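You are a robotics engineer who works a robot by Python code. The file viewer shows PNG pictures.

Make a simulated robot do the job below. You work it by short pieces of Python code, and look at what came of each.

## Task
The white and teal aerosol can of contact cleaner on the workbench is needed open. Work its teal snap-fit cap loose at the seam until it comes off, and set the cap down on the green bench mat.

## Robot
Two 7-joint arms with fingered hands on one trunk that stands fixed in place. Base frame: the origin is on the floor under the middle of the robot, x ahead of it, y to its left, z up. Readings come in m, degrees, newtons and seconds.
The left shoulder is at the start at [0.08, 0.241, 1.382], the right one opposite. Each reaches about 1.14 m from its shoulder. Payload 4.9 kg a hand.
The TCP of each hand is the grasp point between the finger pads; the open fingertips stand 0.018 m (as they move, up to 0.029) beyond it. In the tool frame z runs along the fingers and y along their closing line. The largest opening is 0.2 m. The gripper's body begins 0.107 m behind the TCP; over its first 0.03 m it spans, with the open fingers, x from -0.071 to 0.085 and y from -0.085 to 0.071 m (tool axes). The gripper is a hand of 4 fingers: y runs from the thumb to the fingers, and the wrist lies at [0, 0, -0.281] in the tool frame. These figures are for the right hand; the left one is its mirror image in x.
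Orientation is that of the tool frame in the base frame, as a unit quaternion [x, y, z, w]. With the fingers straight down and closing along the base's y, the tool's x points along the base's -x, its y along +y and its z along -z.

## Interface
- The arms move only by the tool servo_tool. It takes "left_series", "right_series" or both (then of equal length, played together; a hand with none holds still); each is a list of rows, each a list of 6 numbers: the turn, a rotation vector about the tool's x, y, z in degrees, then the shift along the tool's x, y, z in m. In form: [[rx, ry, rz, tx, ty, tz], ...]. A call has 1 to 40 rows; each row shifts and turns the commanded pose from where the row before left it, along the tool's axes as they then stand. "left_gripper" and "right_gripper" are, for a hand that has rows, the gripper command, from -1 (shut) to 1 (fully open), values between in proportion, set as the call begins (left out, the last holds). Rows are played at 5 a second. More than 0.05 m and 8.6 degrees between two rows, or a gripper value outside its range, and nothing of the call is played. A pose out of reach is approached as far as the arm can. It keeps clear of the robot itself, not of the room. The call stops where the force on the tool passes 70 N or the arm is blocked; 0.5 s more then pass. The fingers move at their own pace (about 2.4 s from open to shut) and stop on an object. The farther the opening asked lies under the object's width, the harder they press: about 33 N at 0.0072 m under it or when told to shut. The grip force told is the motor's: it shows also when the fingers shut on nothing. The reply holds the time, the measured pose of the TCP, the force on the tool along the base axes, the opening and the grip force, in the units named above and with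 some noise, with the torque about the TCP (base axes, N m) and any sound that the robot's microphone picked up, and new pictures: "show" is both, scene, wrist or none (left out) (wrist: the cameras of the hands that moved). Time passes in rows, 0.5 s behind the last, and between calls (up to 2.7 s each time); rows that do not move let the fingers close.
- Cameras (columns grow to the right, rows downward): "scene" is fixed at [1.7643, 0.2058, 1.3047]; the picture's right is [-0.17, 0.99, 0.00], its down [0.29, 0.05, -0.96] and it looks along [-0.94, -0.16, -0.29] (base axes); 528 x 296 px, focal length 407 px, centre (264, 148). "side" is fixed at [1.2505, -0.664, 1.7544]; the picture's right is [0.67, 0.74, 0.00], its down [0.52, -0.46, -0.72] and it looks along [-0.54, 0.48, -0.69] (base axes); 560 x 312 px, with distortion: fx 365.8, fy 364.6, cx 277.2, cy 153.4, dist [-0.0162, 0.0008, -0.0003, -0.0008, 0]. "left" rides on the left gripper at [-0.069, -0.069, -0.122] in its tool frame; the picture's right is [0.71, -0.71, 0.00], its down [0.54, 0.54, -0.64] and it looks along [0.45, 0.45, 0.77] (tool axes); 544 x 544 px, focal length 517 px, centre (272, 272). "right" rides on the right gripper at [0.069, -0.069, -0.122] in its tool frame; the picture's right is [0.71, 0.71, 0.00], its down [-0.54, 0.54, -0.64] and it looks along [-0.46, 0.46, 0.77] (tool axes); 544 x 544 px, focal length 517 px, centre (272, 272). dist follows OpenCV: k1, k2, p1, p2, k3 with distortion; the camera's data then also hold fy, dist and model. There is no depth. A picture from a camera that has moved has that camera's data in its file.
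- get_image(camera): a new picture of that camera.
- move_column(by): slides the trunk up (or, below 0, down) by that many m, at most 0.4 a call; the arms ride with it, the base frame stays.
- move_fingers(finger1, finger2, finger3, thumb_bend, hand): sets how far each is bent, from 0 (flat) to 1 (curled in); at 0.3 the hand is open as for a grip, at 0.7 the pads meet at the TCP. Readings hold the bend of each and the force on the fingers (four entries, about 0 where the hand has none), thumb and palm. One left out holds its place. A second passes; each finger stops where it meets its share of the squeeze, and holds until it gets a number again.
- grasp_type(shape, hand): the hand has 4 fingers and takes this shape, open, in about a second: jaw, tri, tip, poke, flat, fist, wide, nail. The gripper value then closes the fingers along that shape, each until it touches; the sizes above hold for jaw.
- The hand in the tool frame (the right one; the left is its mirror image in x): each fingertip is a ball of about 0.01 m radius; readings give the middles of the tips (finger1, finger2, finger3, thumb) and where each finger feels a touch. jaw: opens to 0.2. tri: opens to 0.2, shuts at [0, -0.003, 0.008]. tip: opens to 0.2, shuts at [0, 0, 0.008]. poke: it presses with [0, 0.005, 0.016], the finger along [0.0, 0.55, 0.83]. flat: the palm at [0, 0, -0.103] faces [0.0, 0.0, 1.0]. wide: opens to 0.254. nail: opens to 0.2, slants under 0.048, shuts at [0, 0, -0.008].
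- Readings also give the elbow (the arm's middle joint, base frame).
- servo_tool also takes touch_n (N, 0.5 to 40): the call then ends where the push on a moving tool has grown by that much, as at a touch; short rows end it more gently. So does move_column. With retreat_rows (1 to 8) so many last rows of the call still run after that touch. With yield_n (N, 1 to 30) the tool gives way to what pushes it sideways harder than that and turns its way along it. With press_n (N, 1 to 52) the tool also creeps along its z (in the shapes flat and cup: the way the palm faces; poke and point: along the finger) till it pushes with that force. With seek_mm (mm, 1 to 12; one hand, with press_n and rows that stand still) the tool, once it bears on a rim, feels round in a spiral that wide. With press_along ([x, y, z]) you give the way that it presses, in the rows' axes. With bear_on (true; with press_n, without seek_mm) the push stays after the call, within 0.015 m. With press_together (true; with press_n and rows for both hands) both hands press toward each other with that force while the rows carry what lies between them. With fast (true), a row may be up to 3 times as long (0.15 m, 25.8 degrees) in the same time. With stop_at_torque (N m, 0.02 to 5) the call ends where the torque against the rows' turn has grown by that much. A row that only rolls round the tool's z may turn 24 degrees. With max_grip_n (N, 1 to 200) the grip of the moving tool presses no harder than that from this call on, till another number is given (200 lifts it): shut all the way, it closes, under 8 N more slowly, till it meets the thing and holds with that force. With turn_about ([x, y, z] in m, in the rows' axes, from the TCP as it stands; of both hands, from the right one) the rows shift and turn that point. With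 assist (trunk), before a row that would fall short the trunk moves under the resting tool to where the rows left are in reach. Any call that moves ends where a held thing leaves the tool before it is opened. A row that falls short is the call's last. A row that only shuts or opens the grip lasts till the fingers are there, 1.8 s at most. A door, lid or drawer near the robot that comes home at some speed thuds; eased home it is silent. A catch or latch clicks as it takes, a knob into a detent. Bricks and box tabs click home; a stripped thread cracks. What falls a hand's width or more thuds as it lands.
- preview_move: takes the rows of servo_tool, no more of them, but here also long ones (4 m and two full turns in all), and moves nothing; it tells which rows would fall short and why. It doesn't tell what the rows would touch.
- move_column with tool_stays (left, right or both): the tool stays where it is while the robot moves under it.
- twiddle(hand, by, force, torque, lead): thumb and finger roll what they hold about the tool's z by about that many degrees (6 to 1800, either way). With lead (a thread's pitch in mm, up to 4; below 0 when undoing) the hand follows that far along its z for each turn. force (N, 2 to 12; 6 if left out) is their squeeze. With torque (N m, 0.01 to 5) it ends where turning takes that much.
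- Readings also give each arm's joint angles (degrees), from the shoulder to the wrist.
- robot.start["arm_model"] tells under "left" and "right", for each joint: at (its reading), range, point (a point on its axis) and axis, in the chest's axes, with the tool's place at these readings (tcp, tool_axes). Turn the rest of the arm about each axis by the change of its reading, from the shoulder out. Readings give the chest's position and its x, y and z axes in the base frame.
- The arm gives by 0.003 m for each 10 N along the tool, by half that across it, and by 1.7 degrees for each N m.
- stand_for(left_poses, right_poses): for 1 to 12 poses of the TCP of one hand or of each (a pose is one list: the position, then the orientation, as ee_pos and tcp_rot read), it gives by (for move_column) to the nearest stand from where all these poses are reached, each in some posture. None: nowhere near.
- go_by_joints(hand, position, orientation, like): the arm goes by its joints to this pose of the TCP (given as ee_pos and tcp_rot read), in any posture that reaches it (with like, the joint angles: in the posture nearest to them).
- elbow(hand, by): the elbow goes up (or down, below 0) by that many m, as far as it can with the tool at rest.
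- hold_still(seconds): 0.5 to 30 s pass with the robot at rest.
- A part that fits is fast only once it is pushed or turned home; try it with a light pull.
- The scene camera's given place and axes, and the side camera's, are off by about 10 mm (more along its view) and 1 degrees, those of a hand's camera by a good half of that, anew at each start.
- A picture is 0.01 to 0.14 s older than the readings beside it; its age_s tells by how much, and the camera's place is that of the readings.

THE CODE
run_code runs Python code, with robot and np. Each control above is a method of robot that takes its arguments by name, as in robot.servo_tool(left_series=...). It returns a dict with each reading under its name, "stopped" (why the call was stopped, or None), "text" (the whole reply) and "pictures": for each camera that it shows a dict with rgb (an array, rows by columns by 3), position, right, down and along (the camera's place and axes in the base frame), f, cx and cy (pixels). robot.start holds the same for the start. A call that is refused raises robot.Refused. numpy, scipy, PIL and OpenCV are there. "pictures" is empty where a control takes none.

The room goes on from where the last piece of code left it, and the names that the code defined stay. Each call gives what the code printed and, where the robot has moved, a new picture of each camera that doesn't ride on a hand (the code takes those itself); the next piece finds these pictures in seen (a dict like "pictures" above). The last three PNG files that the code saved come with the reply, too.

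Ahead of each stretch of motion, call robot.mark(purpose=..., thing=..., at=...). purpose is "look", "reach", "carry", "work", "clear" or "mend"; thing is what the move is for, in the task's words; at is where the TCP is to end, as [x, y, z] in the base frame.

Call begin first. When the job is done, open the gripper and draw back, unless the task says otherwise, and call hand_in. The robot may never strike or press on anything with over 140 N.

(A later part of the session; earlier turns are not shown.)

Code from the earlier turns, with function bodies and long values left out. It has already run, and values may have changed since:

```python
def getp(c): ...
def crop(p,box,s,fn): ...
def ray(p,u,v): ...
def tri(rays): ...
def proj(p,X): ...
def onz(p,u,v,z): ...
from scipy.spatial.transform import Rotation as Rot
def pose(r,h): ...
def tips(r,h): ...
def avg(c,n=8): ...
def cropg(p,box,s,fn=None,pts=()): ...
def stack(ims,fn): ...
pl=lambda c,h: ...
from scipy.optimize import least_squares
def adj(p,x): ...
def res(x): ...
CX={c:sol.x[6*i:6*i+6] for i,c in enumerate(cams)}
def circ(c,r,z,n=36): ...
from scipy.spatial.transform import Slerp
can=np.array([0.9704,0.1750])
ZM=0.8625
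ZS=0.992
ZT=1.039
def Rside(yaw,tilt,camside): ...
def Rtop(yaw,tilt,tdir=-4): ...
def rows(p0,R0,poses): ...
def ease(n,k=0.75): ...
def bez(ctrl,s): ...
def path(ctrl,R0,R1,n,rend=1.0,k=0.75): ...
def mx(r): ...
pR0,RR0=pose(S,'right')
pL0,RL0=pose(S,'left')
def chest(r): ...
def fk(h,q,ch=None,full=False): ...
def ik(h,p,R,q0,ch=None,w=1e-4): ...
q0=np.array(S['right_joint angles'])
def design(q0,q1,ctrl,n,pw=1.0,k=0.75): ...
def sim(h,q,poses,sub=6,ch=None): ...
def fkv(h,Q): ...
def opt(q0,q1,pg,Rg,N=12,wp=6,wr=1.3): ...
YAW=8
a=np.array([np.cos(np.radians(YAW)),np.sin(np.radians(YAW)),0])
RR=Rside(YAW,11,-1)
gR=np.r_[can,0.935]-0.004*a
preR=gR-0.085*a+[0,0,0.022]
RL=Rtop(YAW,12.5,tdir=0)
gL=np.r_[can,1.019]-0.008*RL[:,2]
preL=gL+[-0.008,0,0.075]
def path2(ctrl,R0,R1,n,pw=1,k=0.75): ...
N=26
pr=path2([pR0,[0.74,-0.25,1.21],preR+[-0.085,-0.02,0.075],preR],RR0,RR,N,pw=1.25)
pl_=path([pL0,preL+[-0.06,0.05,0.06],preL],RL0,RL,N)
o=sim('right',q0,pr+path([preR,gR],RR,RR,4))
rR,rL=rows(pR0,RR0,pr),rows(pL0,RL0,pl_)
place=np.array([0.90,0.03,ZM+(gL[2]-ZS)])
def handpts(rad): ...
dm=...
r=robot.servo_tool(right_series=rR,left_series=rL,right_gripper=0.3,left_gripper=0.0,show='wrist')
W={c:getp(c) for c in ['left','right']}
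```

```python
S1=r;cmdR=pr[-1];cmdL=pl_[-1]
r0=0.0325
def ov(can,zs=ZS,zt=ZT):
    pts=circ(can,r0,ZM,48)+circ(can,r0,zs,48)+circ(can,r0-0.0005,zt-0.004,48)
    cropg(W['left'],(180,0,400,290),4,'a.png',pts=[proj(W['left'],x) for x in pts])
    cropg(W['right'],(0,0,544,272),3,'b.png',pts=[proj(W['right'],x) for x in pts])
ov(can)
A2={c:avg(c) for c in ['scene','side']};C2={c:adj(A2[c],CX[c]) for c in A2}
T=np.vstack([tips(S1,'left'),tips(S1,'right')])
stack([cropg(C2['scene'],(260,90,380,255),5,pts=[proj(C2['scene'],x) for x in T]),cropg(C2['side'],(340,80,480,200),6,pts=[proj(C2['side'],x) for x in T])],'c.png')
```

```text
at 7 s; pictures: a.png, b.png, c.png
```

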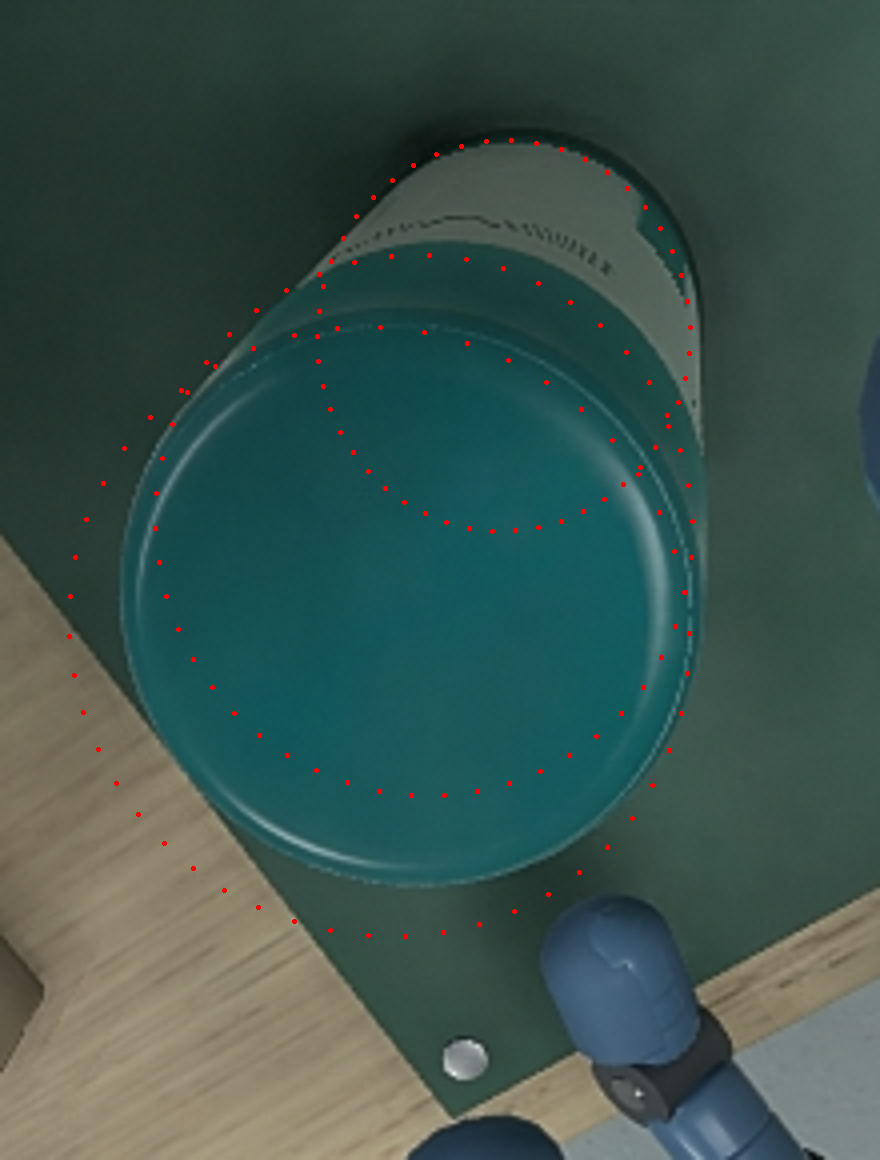

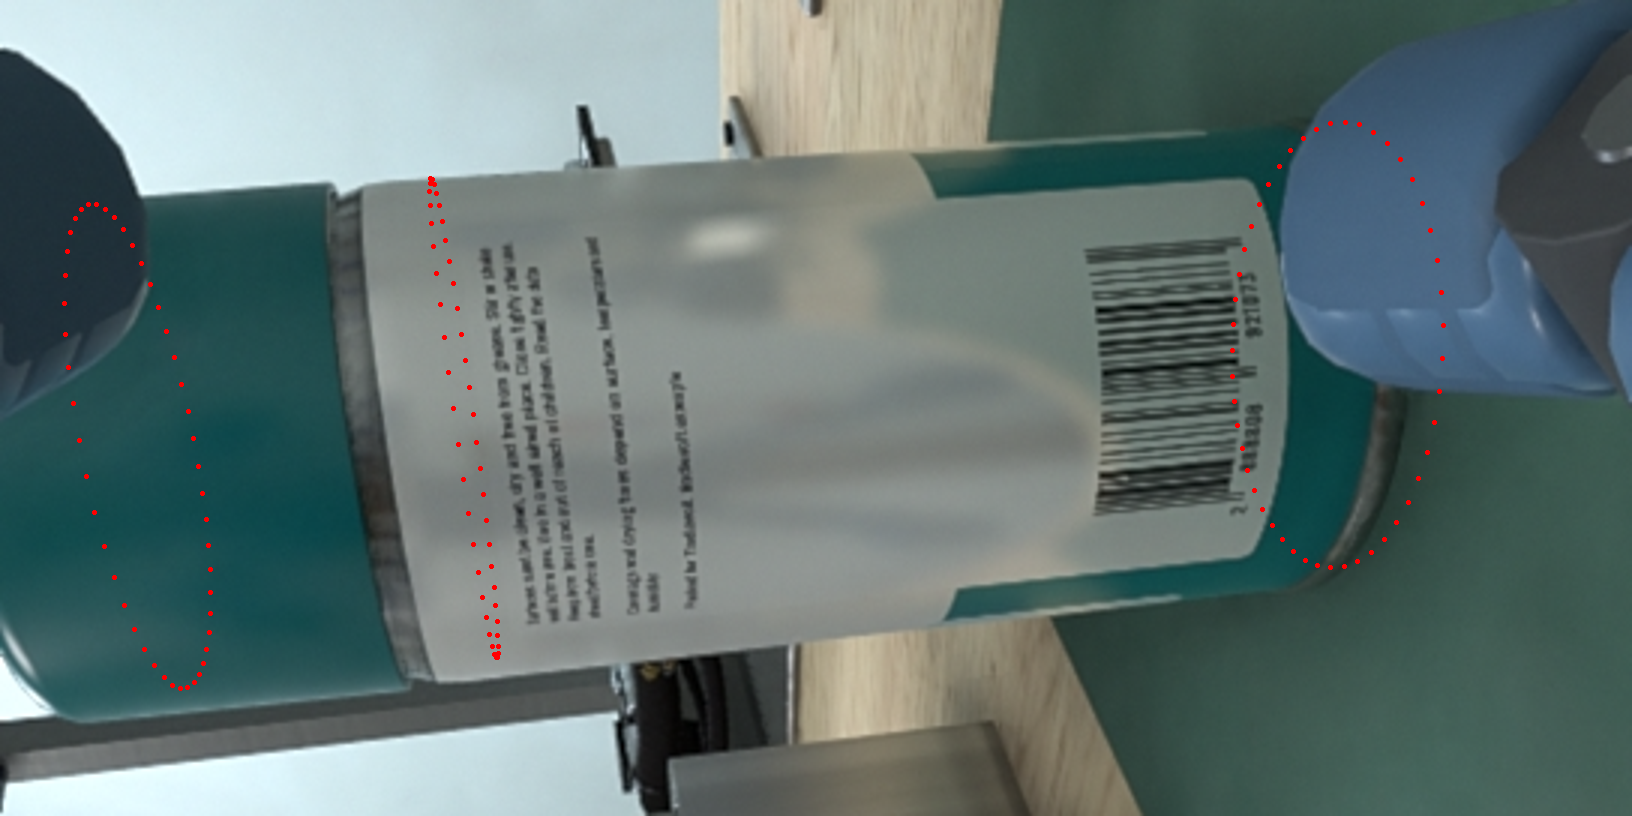

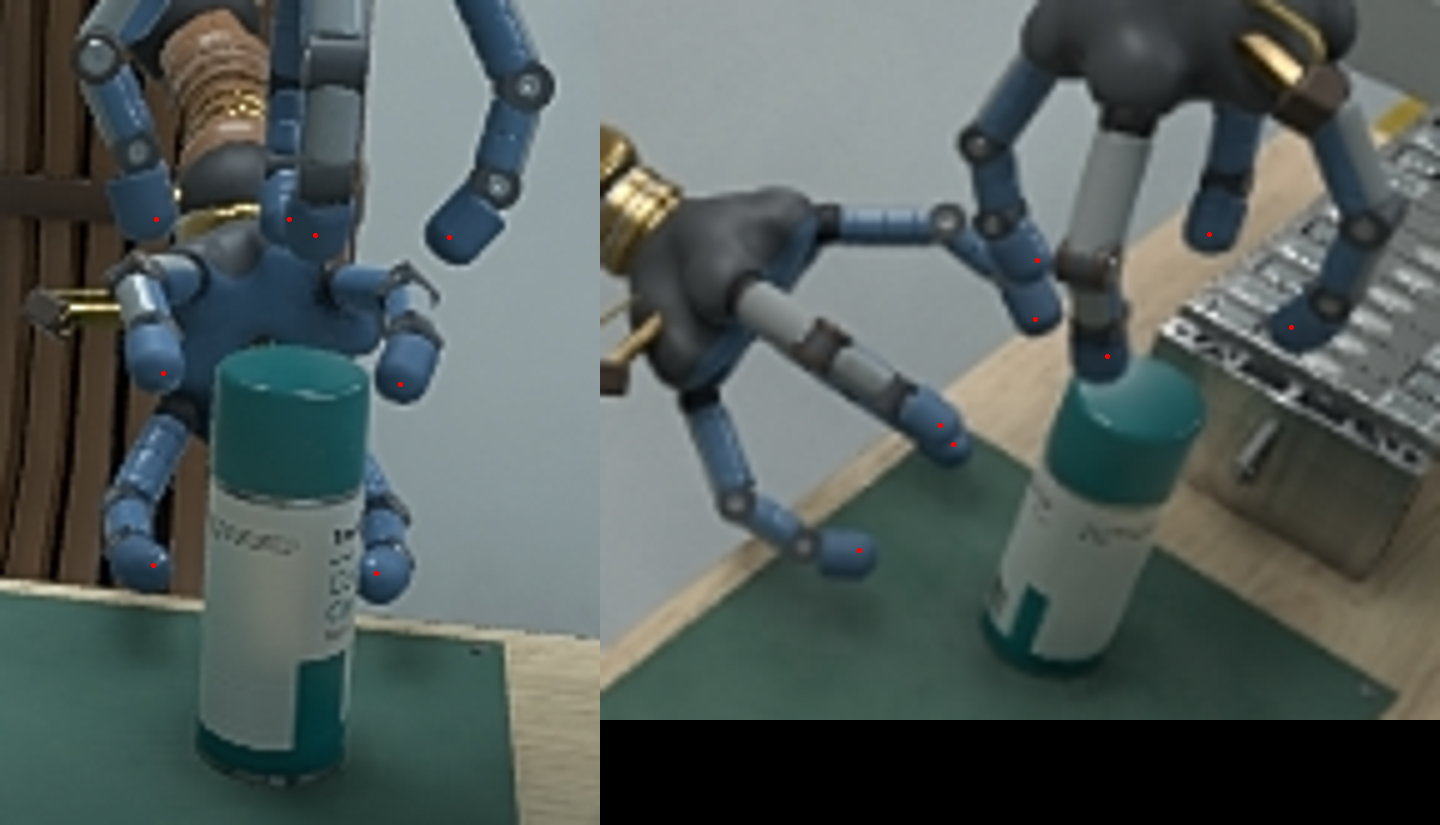

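```python
can=np.array([0.9702,0.1750]);ZS=0.993
gR=np.r_[can,0.9365]-0.006*a
p,R=pose(S1,'right')
pr=path([p,gR-0.035*a+[0,0,0.002],gR],R,RR,8)
robot.mark(purpose='reach',thing='aerosol can of contact cleaner',at=[float(v) for v in gR])
r=robot.servo_tool(right_series=rows(p,R,pr),right_gripper=0.25)
def brief(r,hs=('left','right')):
    print('t',r.get('time_s'),'stopped',r['stopped'])
    for h in hs:
        if h+'_ee_pos' in r: print(h,'pos',r[h+'_ee_pos'],'F',r[h+'_wrist_force'],'T',r[h+'_wrist_torque'],'w',r[h+'_gripper_width'],'g',r[h+'_grasp_force'],'ff',r[h+'_finger forces'])
brief(r)
if r['stopped'] is None and np.linalg.norm(r['right_wrist_force'])<3 and np.linalg.norm(np.array(r['right_ee_pos'])-gR)<0.003:
    r=robot.servo_tool(right_series=[[0]*6]*5,right_gripper=-1)
    print(r['text'])
S2=r
W={c:getp(c) for c in ['left','right']}
stack([cropg(W[c],(0,0,544,544),1) for c in W],'c.png')
stack([cropg(getp('scene'),(260,90,380,255),5),cropg(getp('side'),(360,90,480,210),6)],'b.png')
```

```text
t 9.4 stopped None
left pos [0.9605, 0.1737, 1.1032] F [-0.4, 0.0, -0.1] T [0.02, 0.01, 0.02] w 0.0998 g 0.0 ff [0.1, 0.0, 0.1, 0.0, 0.1, 0.0]
right pos [0.9621, 0.1725, 0.9367] F [-0.4, 0.4, 0.0] T [0.01, -0.03, 0.01] w 0.1247 g 0.0 ff [0.0, 0.1, 0.1, 0.1, 0.0, 0.0]
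time_s: 12.7
left_ee_pos: [0.9606, 0.1738, 1.1031]
left_tcp_rot: [-0.068, 0.992, -0.009, 0.108]
left_wrist_force: [0.6, 0.7, 0.0]
left_mean force: [-0.18, -0.02, -0.05]
left_wrist_torque: [-0.03, -0.01, 0.01]
left_gripper_width: 0.0998
left_grasp_force: 0.0
left_shape: jaw
left_bend: [0.5, 0.5, 0.5, 0.5]
left_finger forces: [0.0, 0.0, 0.1, 0.0, 0.0, 0.1]
left_fingertips: [[-0.0588, -0.0007, 0.0087], [0.0008, 0.0597, 0.0083], [0.0594, -0.0002, 0.0075], [0.0, -0.0596, 0.0089]]
left_joint angles: [18.7, 85.0, -78.6, 50.3, 72.2, -84.4, 128.5]
left_elbow: [0.5155, 0.3459, 1.351]
right_ee_pos: [0.9652, 0.1723, 0.9368]
right_tcp_rot: [-0.343, 0.688, -0.204, 0.606]
right_wrist_force: [-0.3, -0.2, 0.3]
right_mean force: [-0.11, 0.02, 0.08]
right_wrist_torque: [0.01, -0.07, 0.02]
right_gripper_width: 0.0769
right_grasp_force: 33.1
right_shape: jaw
right_bend: [0.56, 0.57, 0.61, 0.56]
right_finger forces: [36.2, 34.7, 11.4, 0.0, 10.5, 3.9]
right_fingertips: [[0.0458, -0.01, 0.005], [-0.0091, 0.0439, 0.0042], [-0.0357, -0.0031, 0.003], [0.0003, -0.0373, 0.0023]]
right_touch: [[0.0411, -0.0066, 0.0062], [-0.0049, 0.0399, 0.0051], [-0.0294, -0.0041, -0.0001], [-0.0006, -0.0319, -0.0021]]
right_joint angles: [-59.0, 51.4, 74.5, 51.4, 139.2, -3.0, 35.3]
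right_elbow: [0.2956, 0.0454, 1.1104]
right joints allow a turn about the tool's z of: [160.0, -230.0]
trunk travel left (down, up): [-0.4, 0.44]
chest position: [0.0082, 0.0024, 1.3829]
chest axes: [[1.0, 0.0, -0.006], [0.0, 1.0, -0.0019], [0.006, 0.0019, 1.0]]
at 13 s; pictures: scene, side, c.png, b.png
```

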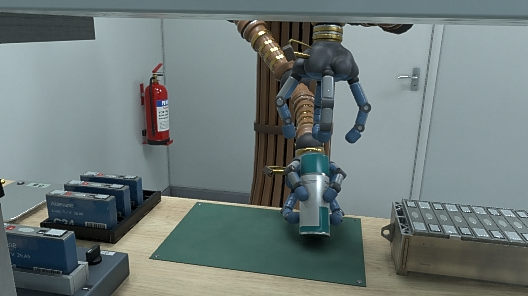

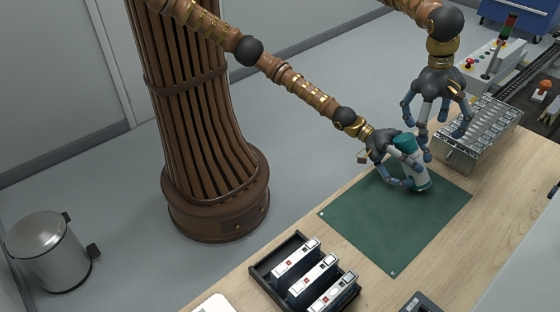

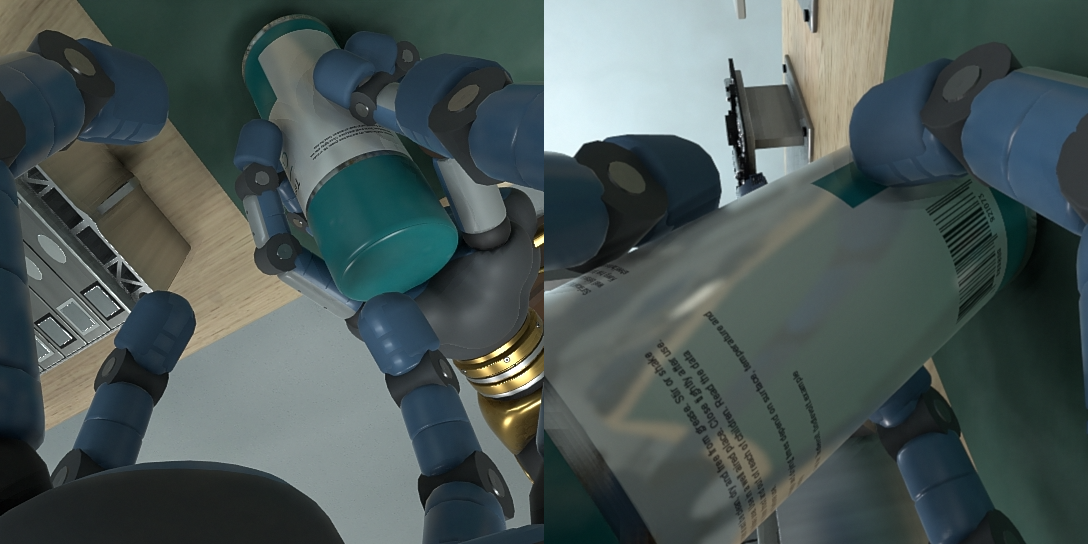

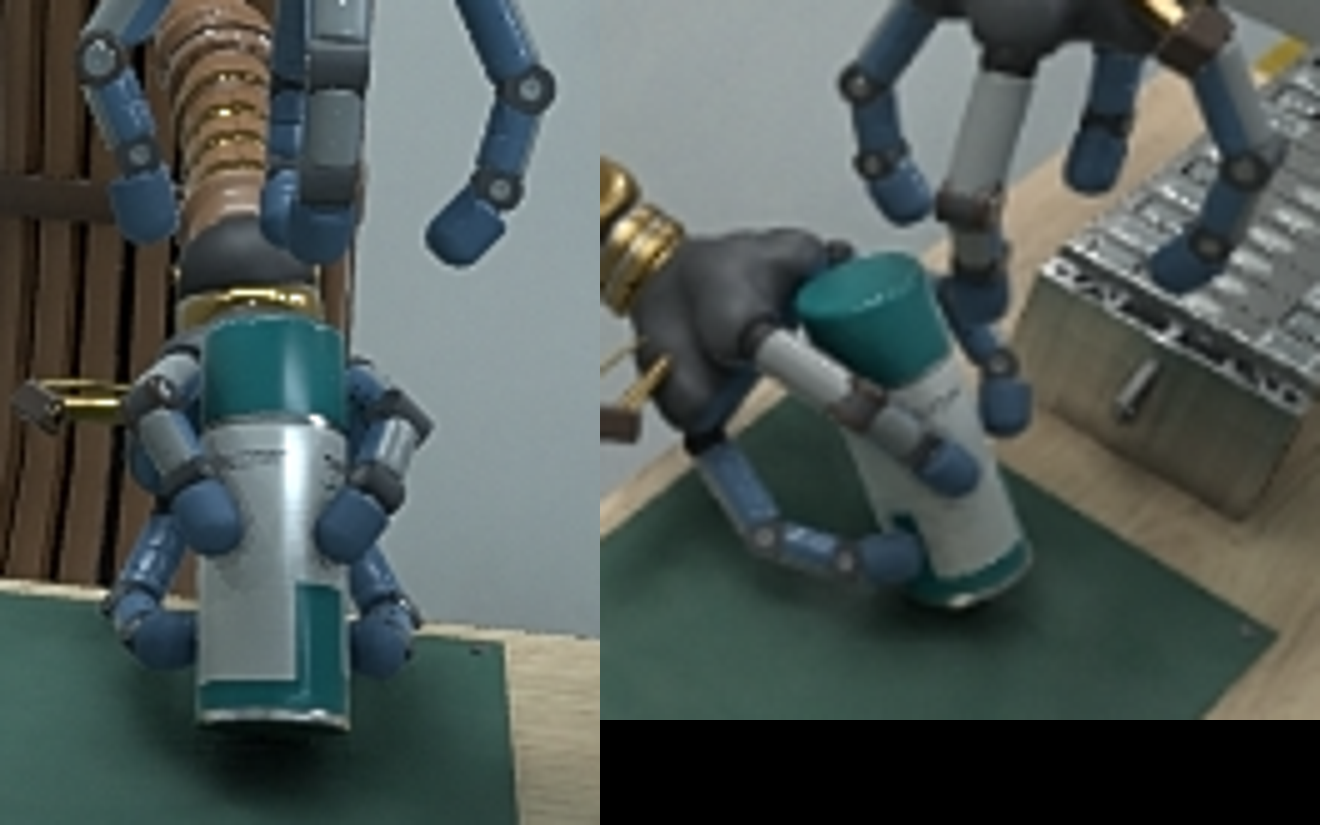

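```python
A3={c:avg(c) for c in ['scene','side']};C3={c:adj(A3[c],CX[c]) for c in A3}
W={c:getp(c) for c in ['left','right']}
pR,RRm=pose(S2,'right')
touch=pR+np.array(S2['right_touch'])@RRm.T;print(touch)
def cyl(b,u,hs=(0,0.1305,0.172),r=0.0325,n=36):
    e1=np.cross(u,[0,1,0]);e1/=np.linalg.norm(e1);e2=np.cross(u,e1)
    return [b+h*u+r*(np.cos(t)*e1+np.sin(t)*e2) for h in hs for t in np.linspace(0,2*np.pi,n,endpoint=False)]
def showcyl(b,u):
    pts=cyl(b,u)
    stack([cropg(C3['scene'],(285,140,350,250),8,pts=[proj(C3['scene'],x) for x in pts]),cropg(C3['side'],(380,120,445,200),10,pts=[proj(C3['side'],x) for x in pts])],'a.png')
    cropg(W['left'],(220,0,480,320),3,'b.png',pts=[proj(W['left'],x) for x in pts])
ph=np.radians(33);u=np.r_[-np.sin(ph)*a[:2],np.cos(ph)]
m=touch[:2].mean(0)
b=m-0.04*u;print(b,u,'low edge',b[2]-0.0325*np.sin(ph))
showcyl(b,u)
```

```text
[[0.9715 0.1391 0.9117]
 [0.9613 0.2037 0.9115]
 [0.9669 0.1906 0.9601]
 [0.9703 0.1507 0.9598]]
[0.988  0.1744 0.8781] [-0.5393 -0.0758  0.8387] low edge 0.8603642076230363
at 13 s; pictures: a.png, b.png
```

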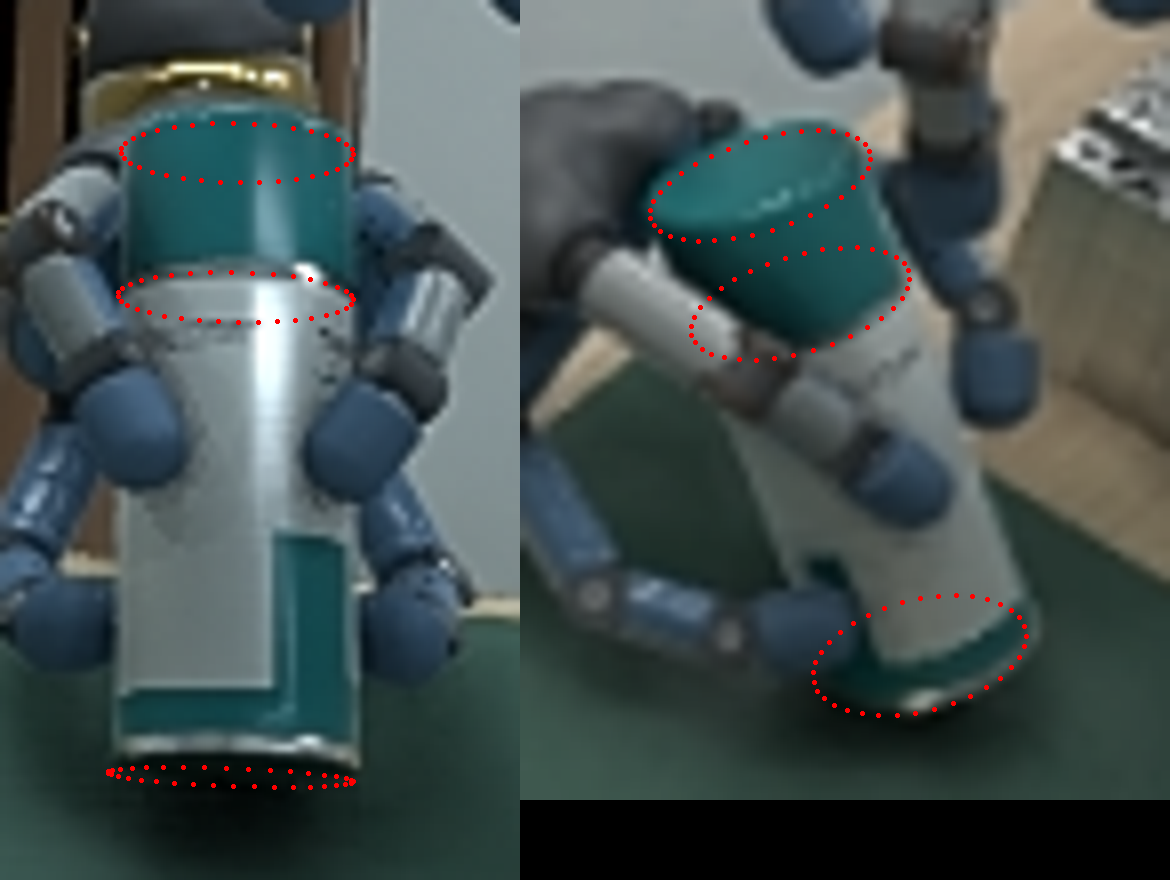

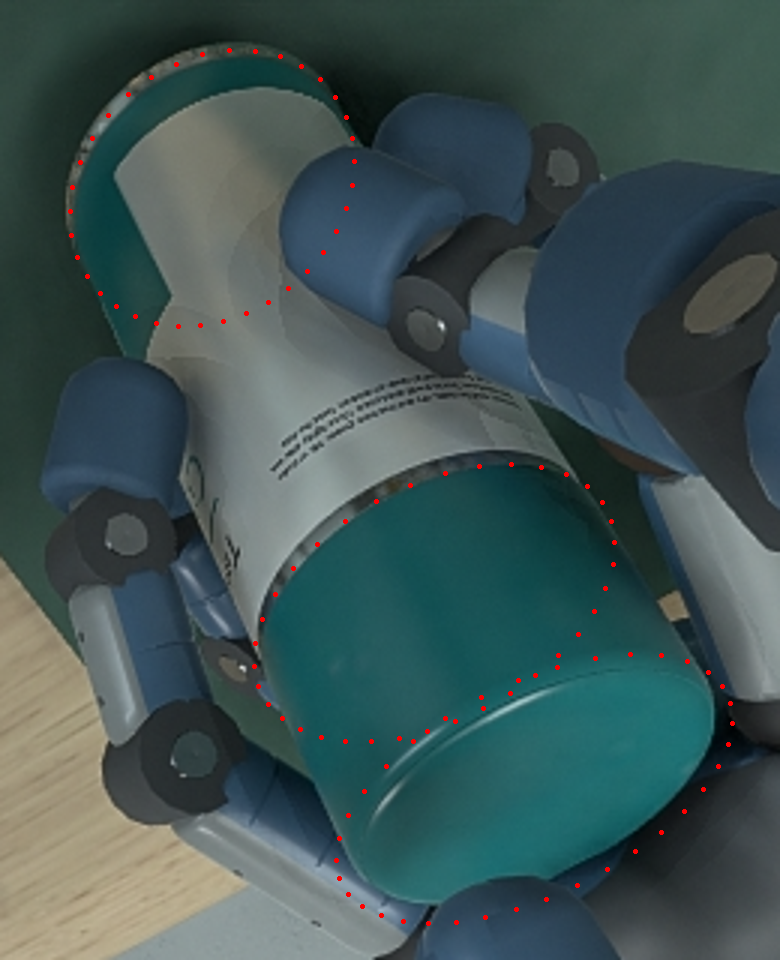

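```python
def shiftcam(p,dr,dd=0):
    q=dict(p);q['position']=p['position']+dr*p['right']+dd*p['down'];return q
WL=shiftcam(W['left'],-0.0022)
sil=[(C3['side'],380+(x-520)/10,120+y/10) for x,y in [(872,160),(915,275),(985,470),(1035,600),(652,215),(690,275),(735,440),(785,560)]]
sil+=[(C3['scene'],285+x/8,140+y/8) for x,y in [(125,150),(122,280),(117,520),(114,730),(352,150),(353,270),(357,560),(360,745)]]
sil+=[(WL,220+x/3,y/3) for x,y in [(535,405),(600,520),(690,650),(270,700),(350,885),(85,275),(125,355),(350,125)]]
ring=[(WL,220+x/3,y/3,0.0) for x,y in [(230,42),(110,100),(68,215),(310,62)]]+[(WL,220+x/3,y/3,0.1305) for x,y in [(500,463),(400,490),(300,565)]]
ring+=[(C3['scene'],285+x/8,140+y/8,h) for x,y,h in [(240,260,0.1305),(240,755,0)]]+[(C3['side'],380+(x-520)/10,120+y/10,h) for x,y,h in [(920,718,0),(1010,680,0),(830,342,0.1305)]]
def f(x):
    b=x[:3];u=np.array([x[3],x[4],1.]);u/=np.linalg.norm(u);out=[]
    for p,uu,vv in sil:
        o,d=ray(p,uu,vv);n=np.cross(d,u);n/=np.linalg.norm(n);out.append(abs((o-b)@n)-0.0325)
    for p,uu,vv,h in ring:
        pts=np.array(cyl(b,u,(h,),n=180));o,d=ray(p,uu,vv)
        out.append(np.linalg.norm(np.cross(pts-o,d),axis=1).min())
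    return np.array(out)*1000
s=least_squares(f,[0.99,0.1755,0.881,-0.64,-0.09],loss='soft_l1',diff_step=1e-3);print(s.fun.round(1))
b=s.x[:3];u=np.array([s.x[3],s.x[4],1.]);u/=np.linalg.norm(u)
print(b,u,np.degrees(np.arccos(u[2])),'low edge',b[2]-0.0325*np.sqrt(1-u[2]**2))
W['left']=WL;showcyl(b,u)
ax=np.cross(u,[0,0,1]);ang=np.arccos(u[2]);ax/=np.linalg.norm(ax)
def carry(n,hfin=0.006,tgt=can):
    out=[]
    for e in ease(n):
        Rr=Rot.from_rotvec(ax*ang*e).as_matrix()
        low=(1-e)*(b[2]-0.0325*np.sin(ang))+e*(ZM+hfin)+0.007*np.sin(np.pi*min(1,e**0.6))
        bb=np.r_[(1-e)*b[:2]+e*tgt,low+0.0325*np.sin(ang*(1-e))]
        out.append((bb+Rr@(pR-b),Rr@RRm))
    return out
pr=carry(12);print(pr[-1]);
pL,RLm=pose(S2,'left')
pl_=path([pL,pL+[0.0,0.0,0.055]],RLm,RLm,6);pl_+=[pl_[-1]]*6
print(robot.preview_move(right_series=rows(pR,RRm,pr),left_series=rows(pL,RLm,pl_))['text'])
```

```text
[-1.3 -0.5 -0.   1.3  0.4 -3.8  0.7 -0.7 -0.3 -0.2 -0.2 -0.5 -1.4 -1.2
 -0.2  0.5 -1.1 -2.5 -1.9 -0.3 -0.2 -0.5 -1.4 -1.1  0.3  0.3  0.8  0.3
  0.6  0.9  0.8  1.9  1.9  1.7  0.5  0.2]
[0.9915 0.1755 0.881 ] [-0.558  -0.0773  0.8263] 34.28333207685526 low edge 0.8627312857413127
(array([0.9796, 0.1767, 0.9295]), array([[-0.3952, -0.5912,  0.7031],
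       [-0.7699,  0.6307,  0.0975],
       [-0.5011, -0.5028, -0.7044]]))
every row is in reach
left fingertips at the last pose, as now bent (base frame): [[1.019, 0.182, 1.163], [0.953, 0.233, 1.148], [0.904, 0.165, 1.137], [0.97, 0.114, 1.152]]
right fingertips at the last pose, as now bent (base frame): [[0.97, 0.137, 0.908], [0.959, 0.213, 0.909], [0.997, 0.204, 0.947], [1.003, 0.155, 0.946]]
at 13 s; pictures: scene, side, a.png, b.png
```

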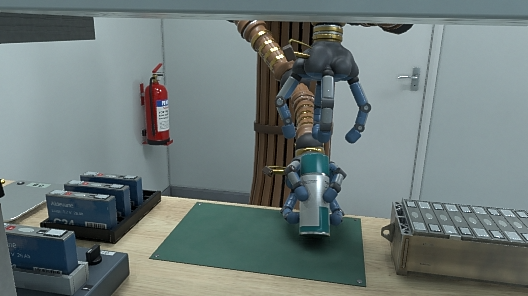

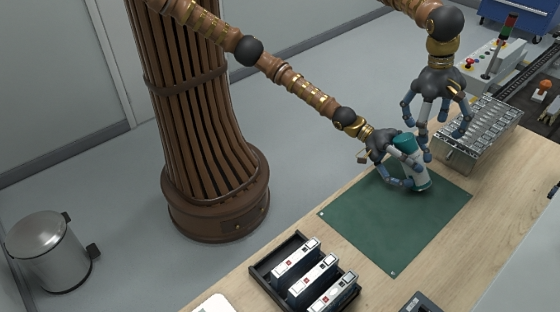

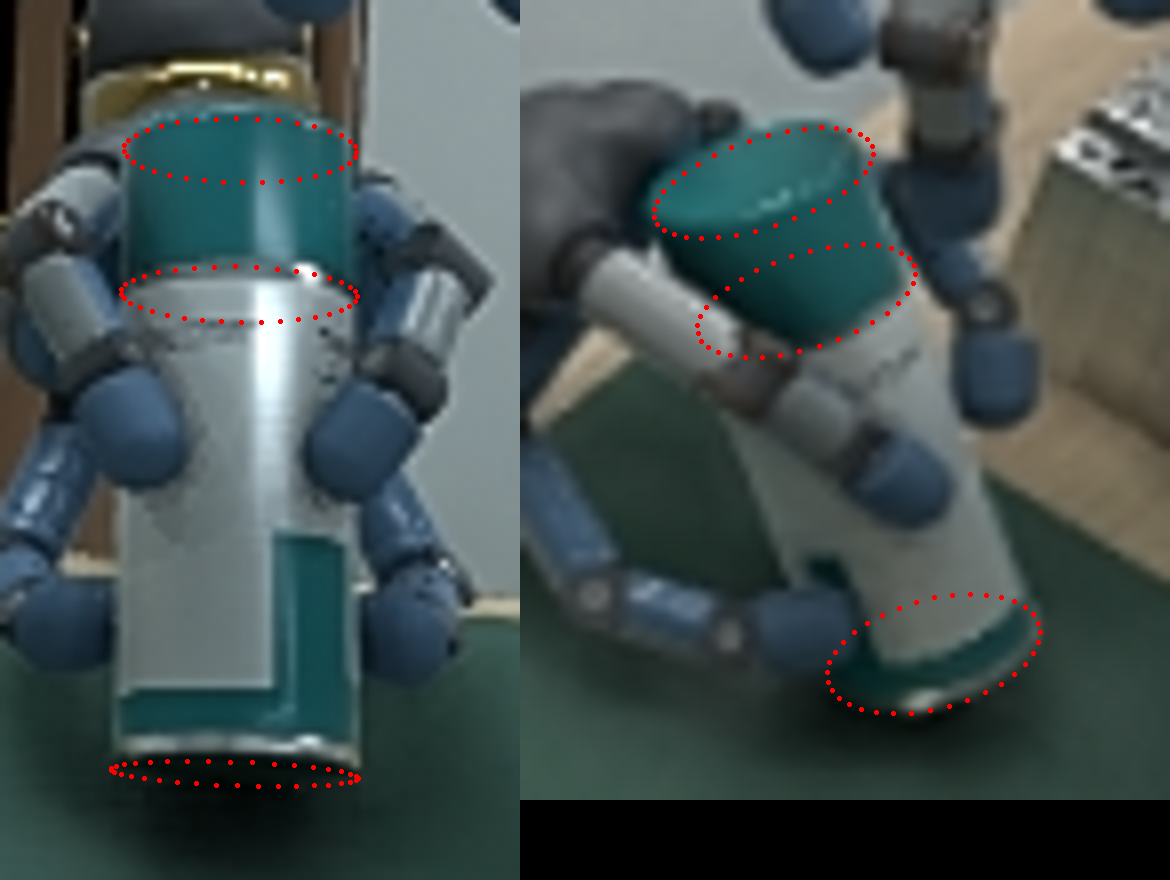

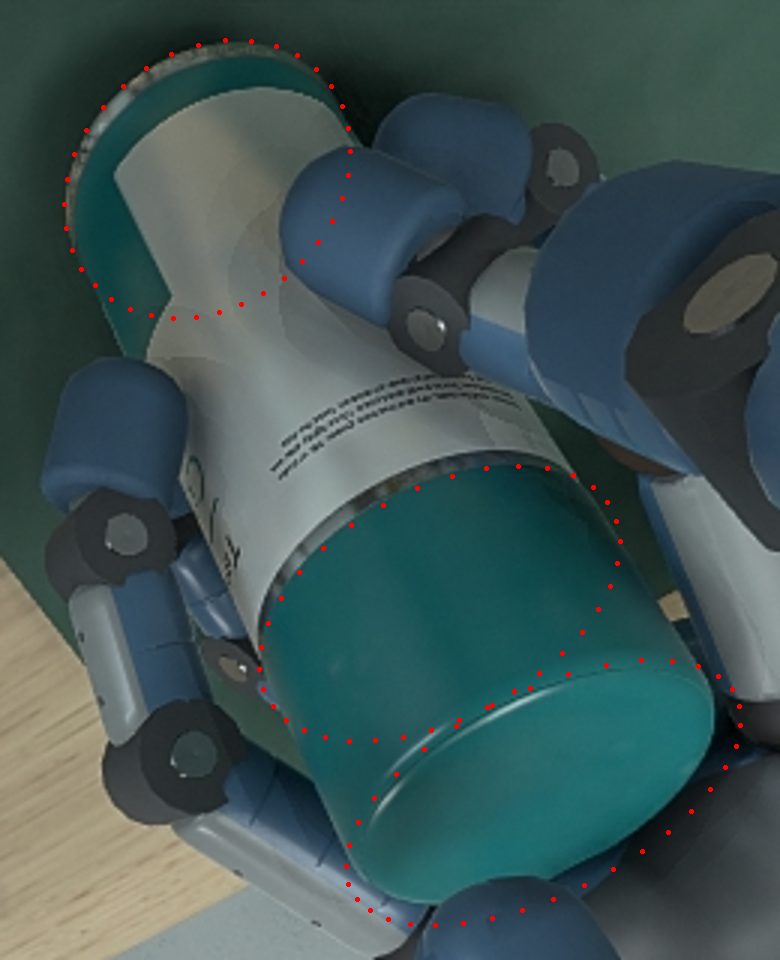

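```python
pr=carry(12,hfin=0.005)
robot.mark(purpose='mend',thing='aerosol can of contact cleaner',at=[float(v) for v in pr[-1][0]])
r=robot.servo_tool(right_series=rows(pR,RRm,pr),left_series=rows(pL,RLm,pl_))
brief(r);print(r['right_touch'],r['right_joint angles'],pr[-1][0]);S3=r
def look(b,u,hs=(0,0.1305,0.172)):
    global C3,W
    C3={c:adj(avg(c,4),CX[c]) for c in ['scene','side']}
    W={c:getp(c) for c in ['left','right']};W['left']=shiftcam(W['left'],-0.0022);W['right']=shiftcam(W['right'],0.009)
    pts=cyl(b,u,hs)
    stack([cropg(C3['scene'],(275,130,360,255),7,pts=[proj(C3['scene'],x) for x in pts]),cropg(C3['side'],(375,115,460,200),10,pts=[proj(C3['side'],x) for x in pts])],'a.png')
    stack([cropg(W[c],(0,0,544,544),1,pts=[proj(W[c],x) for x in pts]) for c in W],'b.png')
look(np.r_[can,ZM+0.005],np.array([0,0,1.]))
```

```text
t 15.6 stopped None
left pos [0.9604, 0.1721, 1.1581] F [-0.1, 0.5, 0.0] T [0.03, 0.02, -0.02] w 0.0998 g 0.1 ff [0.1, 0.1, 0.0, 0.0, 0.0, 0.1]
right pos [0.9778, 0.1779, 0.9281] F [0.1, -0.2, -3.3] T [0.0, -0.03, 0.0] w 0.0762 g 33.2 ff [36.5, 35.0, 9.8, 0.1, 8.2, 3.0]
[[0.0414, -0.0064, 0.0064], [-0.0046, 0.0392, 0.0053], [-0.0303, -0.0033, 0.0003], [0.0004, -0.0318, -0.001]] [-49.6, 68.9, 82.7, 40.6, 108.5, 33.3, 46.1] [0.9796 0.1767 0.9285]
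at 16 s; pictures: scene, side, a.png, b.png
```

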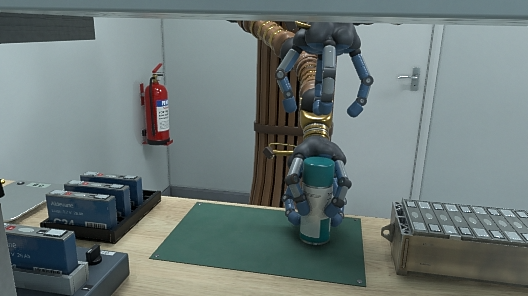

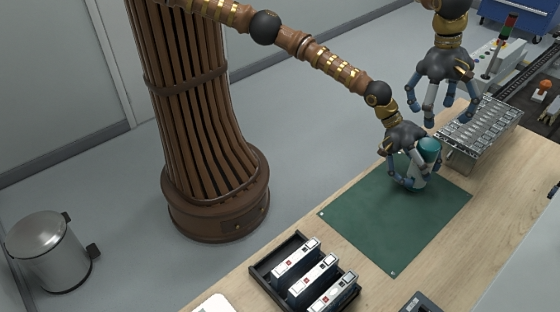

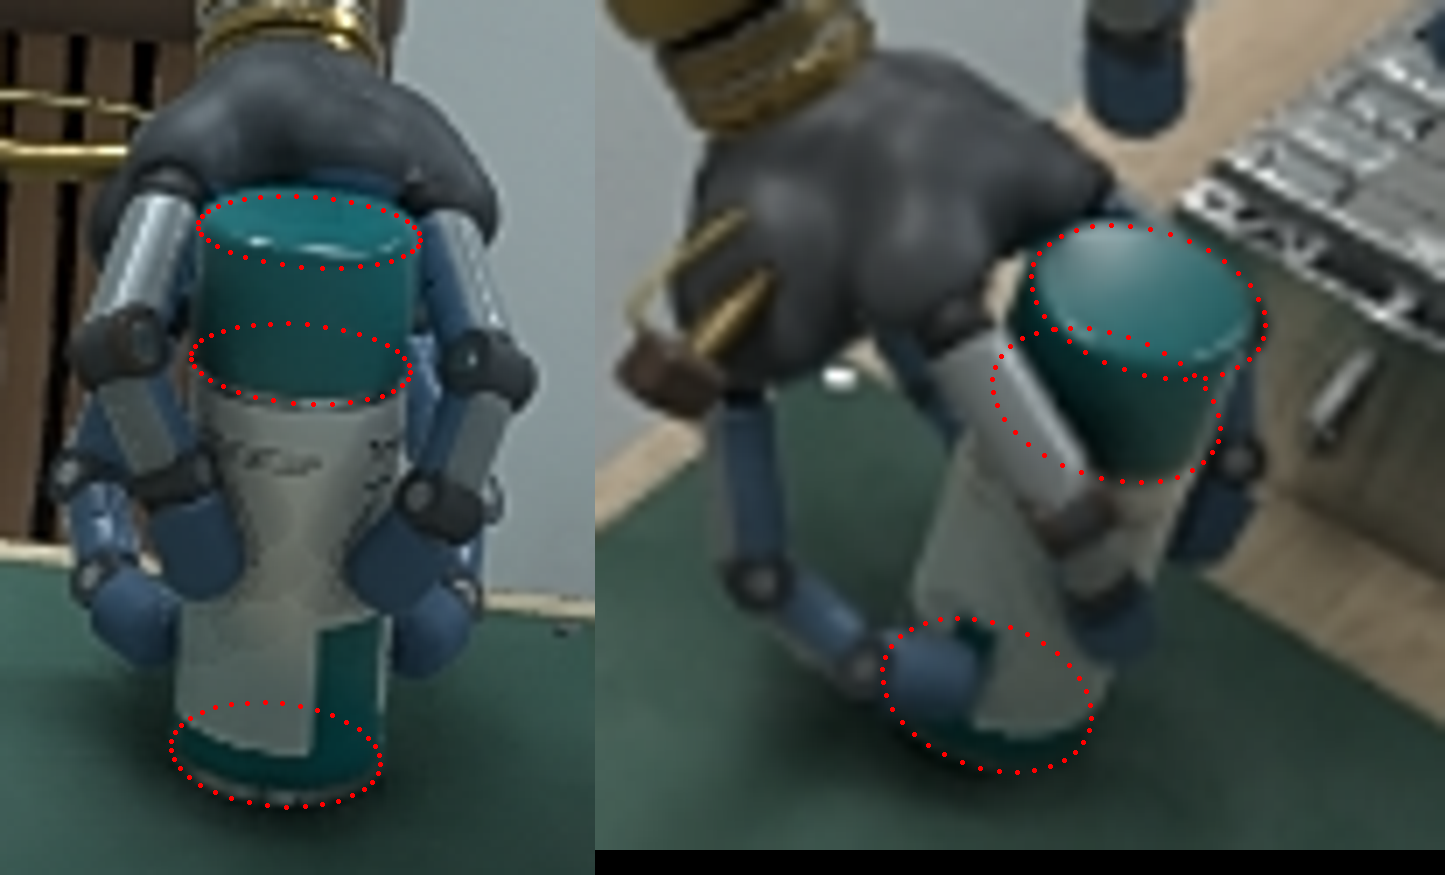

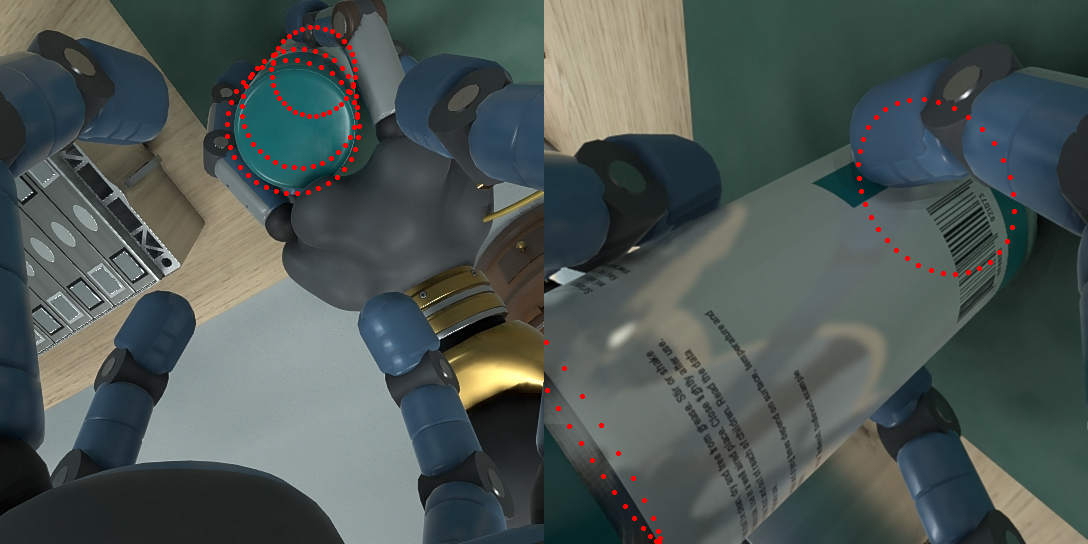

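```python
p,R=pose(S3,'right')
robot.mark(purpose='mend',thing='aerosol can of contact cleaner',at=[float(v) for v in p+[0,0,-0.005]])
r=robot.servo_tool(right_series=rows(p,R,[(p+[0,0,-0.0015*k],R) for k in range(1,7)]),touch_n=3.5)
brief(r,['right'])
if r['right_wrist_force'][2]>-1.2:
    r=robot.servo_tool(right_series=[[0]*6]*4,right_gripper=0.2)
    brief(r,['right']);print(r['right_fingertips'])
S4=r
look(np.r_[can,ZM],np.array([0,0,1.]))
```

```text
t 17.4 stopped stopped in row 6 (right hand): the force on the tool changed by as much as was asked; the commanded pose now lies on the row's line, as far along as the tool got
right pos [0.9794, 0.179, 0.923] F [0.4, -0.2, 0.4] T [-0.03, 0.05, 0.01] w 0.0763 g 32.8 ff [36.7, 34.7, 9.3, 0.1, 6.8, 2.9]
t 19.5 stopped None
right pos [0.9798, 0.1792, 0.9226] F [-0.1, 0.5, 0.7] T [-0.01, -0.02, 0.05] w 0.1193 g 0.0 ff [0.1, 0.0, 0.1, 0.0, 0.0, 0.8]
[[0.0706, 0.0003, 0.0081], [-0.0005, 0.0699, 0.0077], [-0.0691, 0.0005, 0.0075], [0.0006, -0.0688, 0.0079]]
at 20 s; pictures: scene, side, a.png, b.png
```

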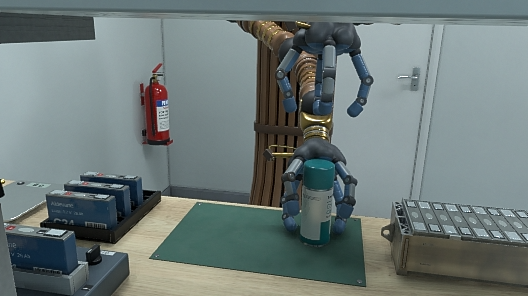

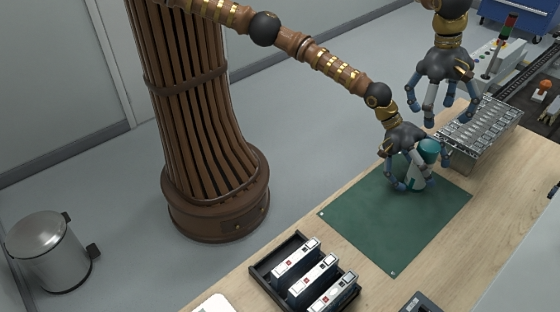

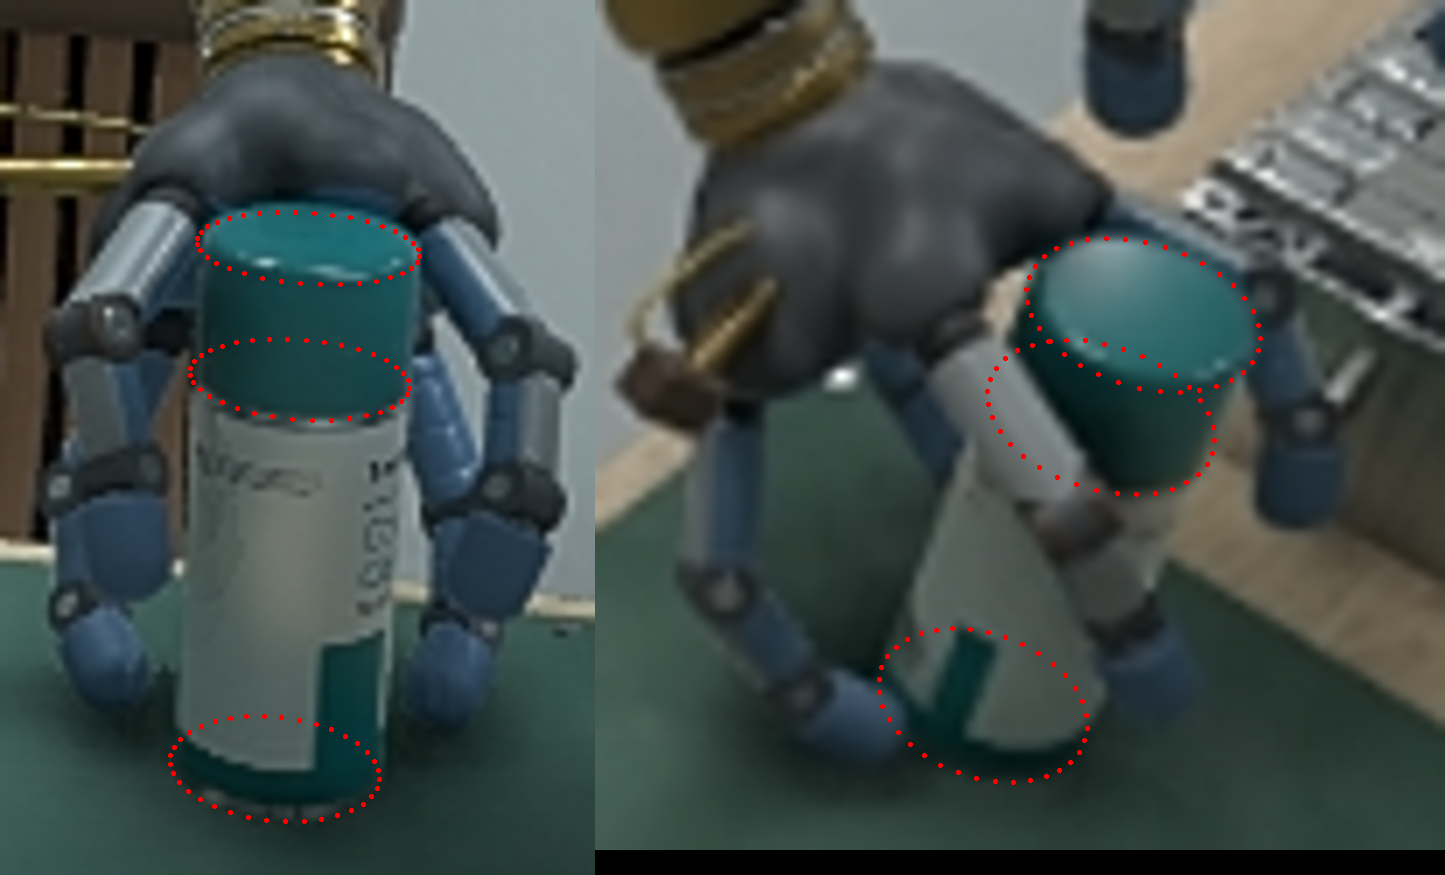

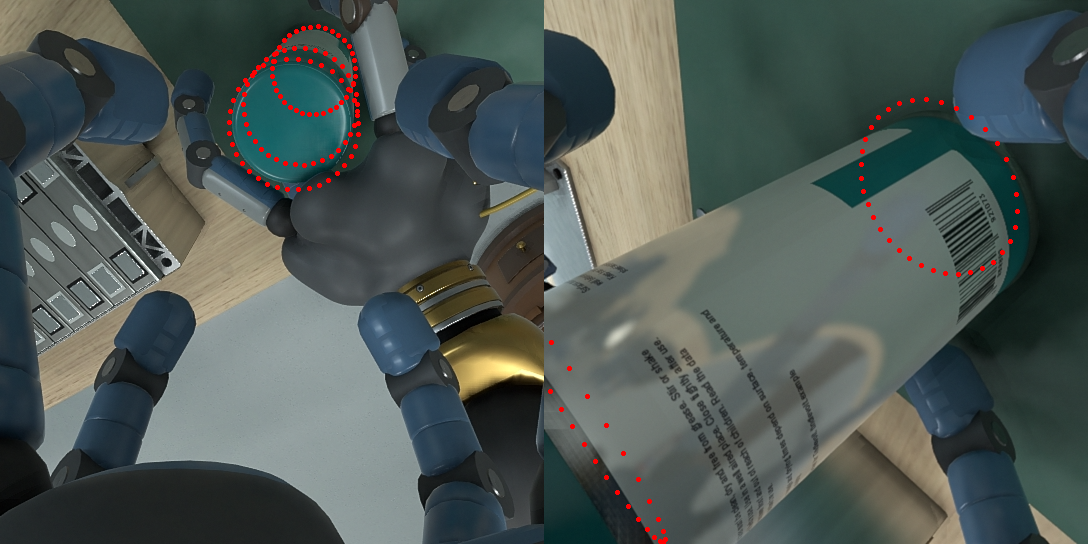

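```python
can=np.array([0.9705,0.1766])
RR=Rside(YAW,8,-1);gR=np.r_[can,0.9385]-0.006*a
RL=Rtop(YAW,10,tdir=0);gL=np.r_[can,1.017]-0.005*RL[:,2]
pR,RRm=pose(S4,'right');pL,RLm=pose(S4,'left')
N=16
pr=path([pR,pR+[-0.008,-0.001,0.007],gR],RRm,RR,11);pr+=[pr[-1]]*(N-11)
pl_=[(pL,RLm)]*2+path([pL,gL+[0,0,0.09],gL+[0,0,0.05],gL],RLm,RL,N-2,rend=0.6,k=0.9)
def body():
    return np.array([[0.05*np.cos(t),0.05*np.sin(t),z] for t in np.linspace(0,2*np.pi,12,endpoint=False) for z in(-0.115,-0.14)]+[[0.03*np.cos(t),0.03*np.sin(t),z] for t in np.linspace(0,2*np.pi,8,endpoint=False) for z in(-0.17,-0.21,-0.25)])
hr=np.vstack([handpts(0.069),body()])
print([round(np.linalg.norm((p+hr@R.T)[:,None]-(p2+handpts(0.051)@R2.T)[None],axis=2).min(),3) for (p,R),(p2,R2) in zip(pr,pl_)])
print([round((p+handpts(0.07)@R.T)[:,2].min()-ZM,3) for p,R in pr])
rR,rL=rows(pR,RRm,pr),rows(pL,RLm,pl_);print(mx(rR),mx(rL))
pv=robot.preview_move(right_series=rR,left_series=rL)['text'];print(pv)
assert pv.startswith('every row')
robot.mark(purpose='reach',thing='teal snap-fit cap',at=[float(v) for v in gL])
r=robot.servo_tool(right_series=rR,left_series=rL,right_gripper=0.16,left_gripper=-0.18)
brief(r);S5=r;print(gR,gL,r['right_joint angles'],r['left_joint angles'])
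look(np.r_[can,ZM],np.array([0,0,1.]))
```

```text
[np.float64(0.081), np.float64(0.087), np.float64(0.089), np.float64(0.091), np.float64(0.094), np.float64(0.096), np.float64(0.094), np.float64(0.091), np.float64(0.084), np.float64(0.075), np.float64(0.061), np.float64(0.049), np.float64(0.039), np.float64(0.032), np.float64(0.027), np.float64(0.025)]
[np.float64(0.019), np.float64(0.019), np.float64(0.019), np.float64(0.019), np.float64(0.02), np.float64(0.02), np.float64(0.022), np.float64(0.023), np.float64(0.024), np.float64(0.022), np.float64(0.022), np.float64(0.022), np.float64(0.022), np.float64(0.022), np.float64(0.022), np.float64(0.022)]
(np.float64(4.8), np.float64(0.003)) (np.float64(0.4), np.float64(0.015))
every row is in reach
left fingertips at the last pose, as now bent (base frame): [[1.028, 0.184, 1.025], [0.963, 0.235, 1.013], [0.913, 0.168, 1.004], [0.979, 0.116, 1.016]]
right fingertips at the last pose, as now bent (base frame): [[0.972, 0.126, 0.888], [0.958, 0.224, 0.888], [0.971, 0.225, 0.986], [0.985, 0.128, 0.985]]
t 23.4 stopped None
left pos [0.9694, 0.1755, 1.0224] F [0.0, -0.4, 0.5] T [0.04, 0.0, -0.01] w 0.0814 g 0.0 ff [0.0, 0.0, 0.1, 0.1, 0.1, 0.0]
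right pos [0.9629, 0.175, 0.9396] F [0.0, -0.1, -0.4] T [-0.01, 0.01, 0.02] w 0.1156 g 0.0 ff [0.0, 0.0, 0.1, 0.0, 0.1, 0.0]
[0.9646 0.1758 0.9385] [0.9696 0.1766 1.0219] [-58.5, 50.7, 74.0, 49.9, 139.5, -6.6, 35.6] [13.4, 80.4, -77.9, 38.5, 69.8, -80.4, 122.4]
at 23 s; pictures: scene, side, a.png, b.png
```

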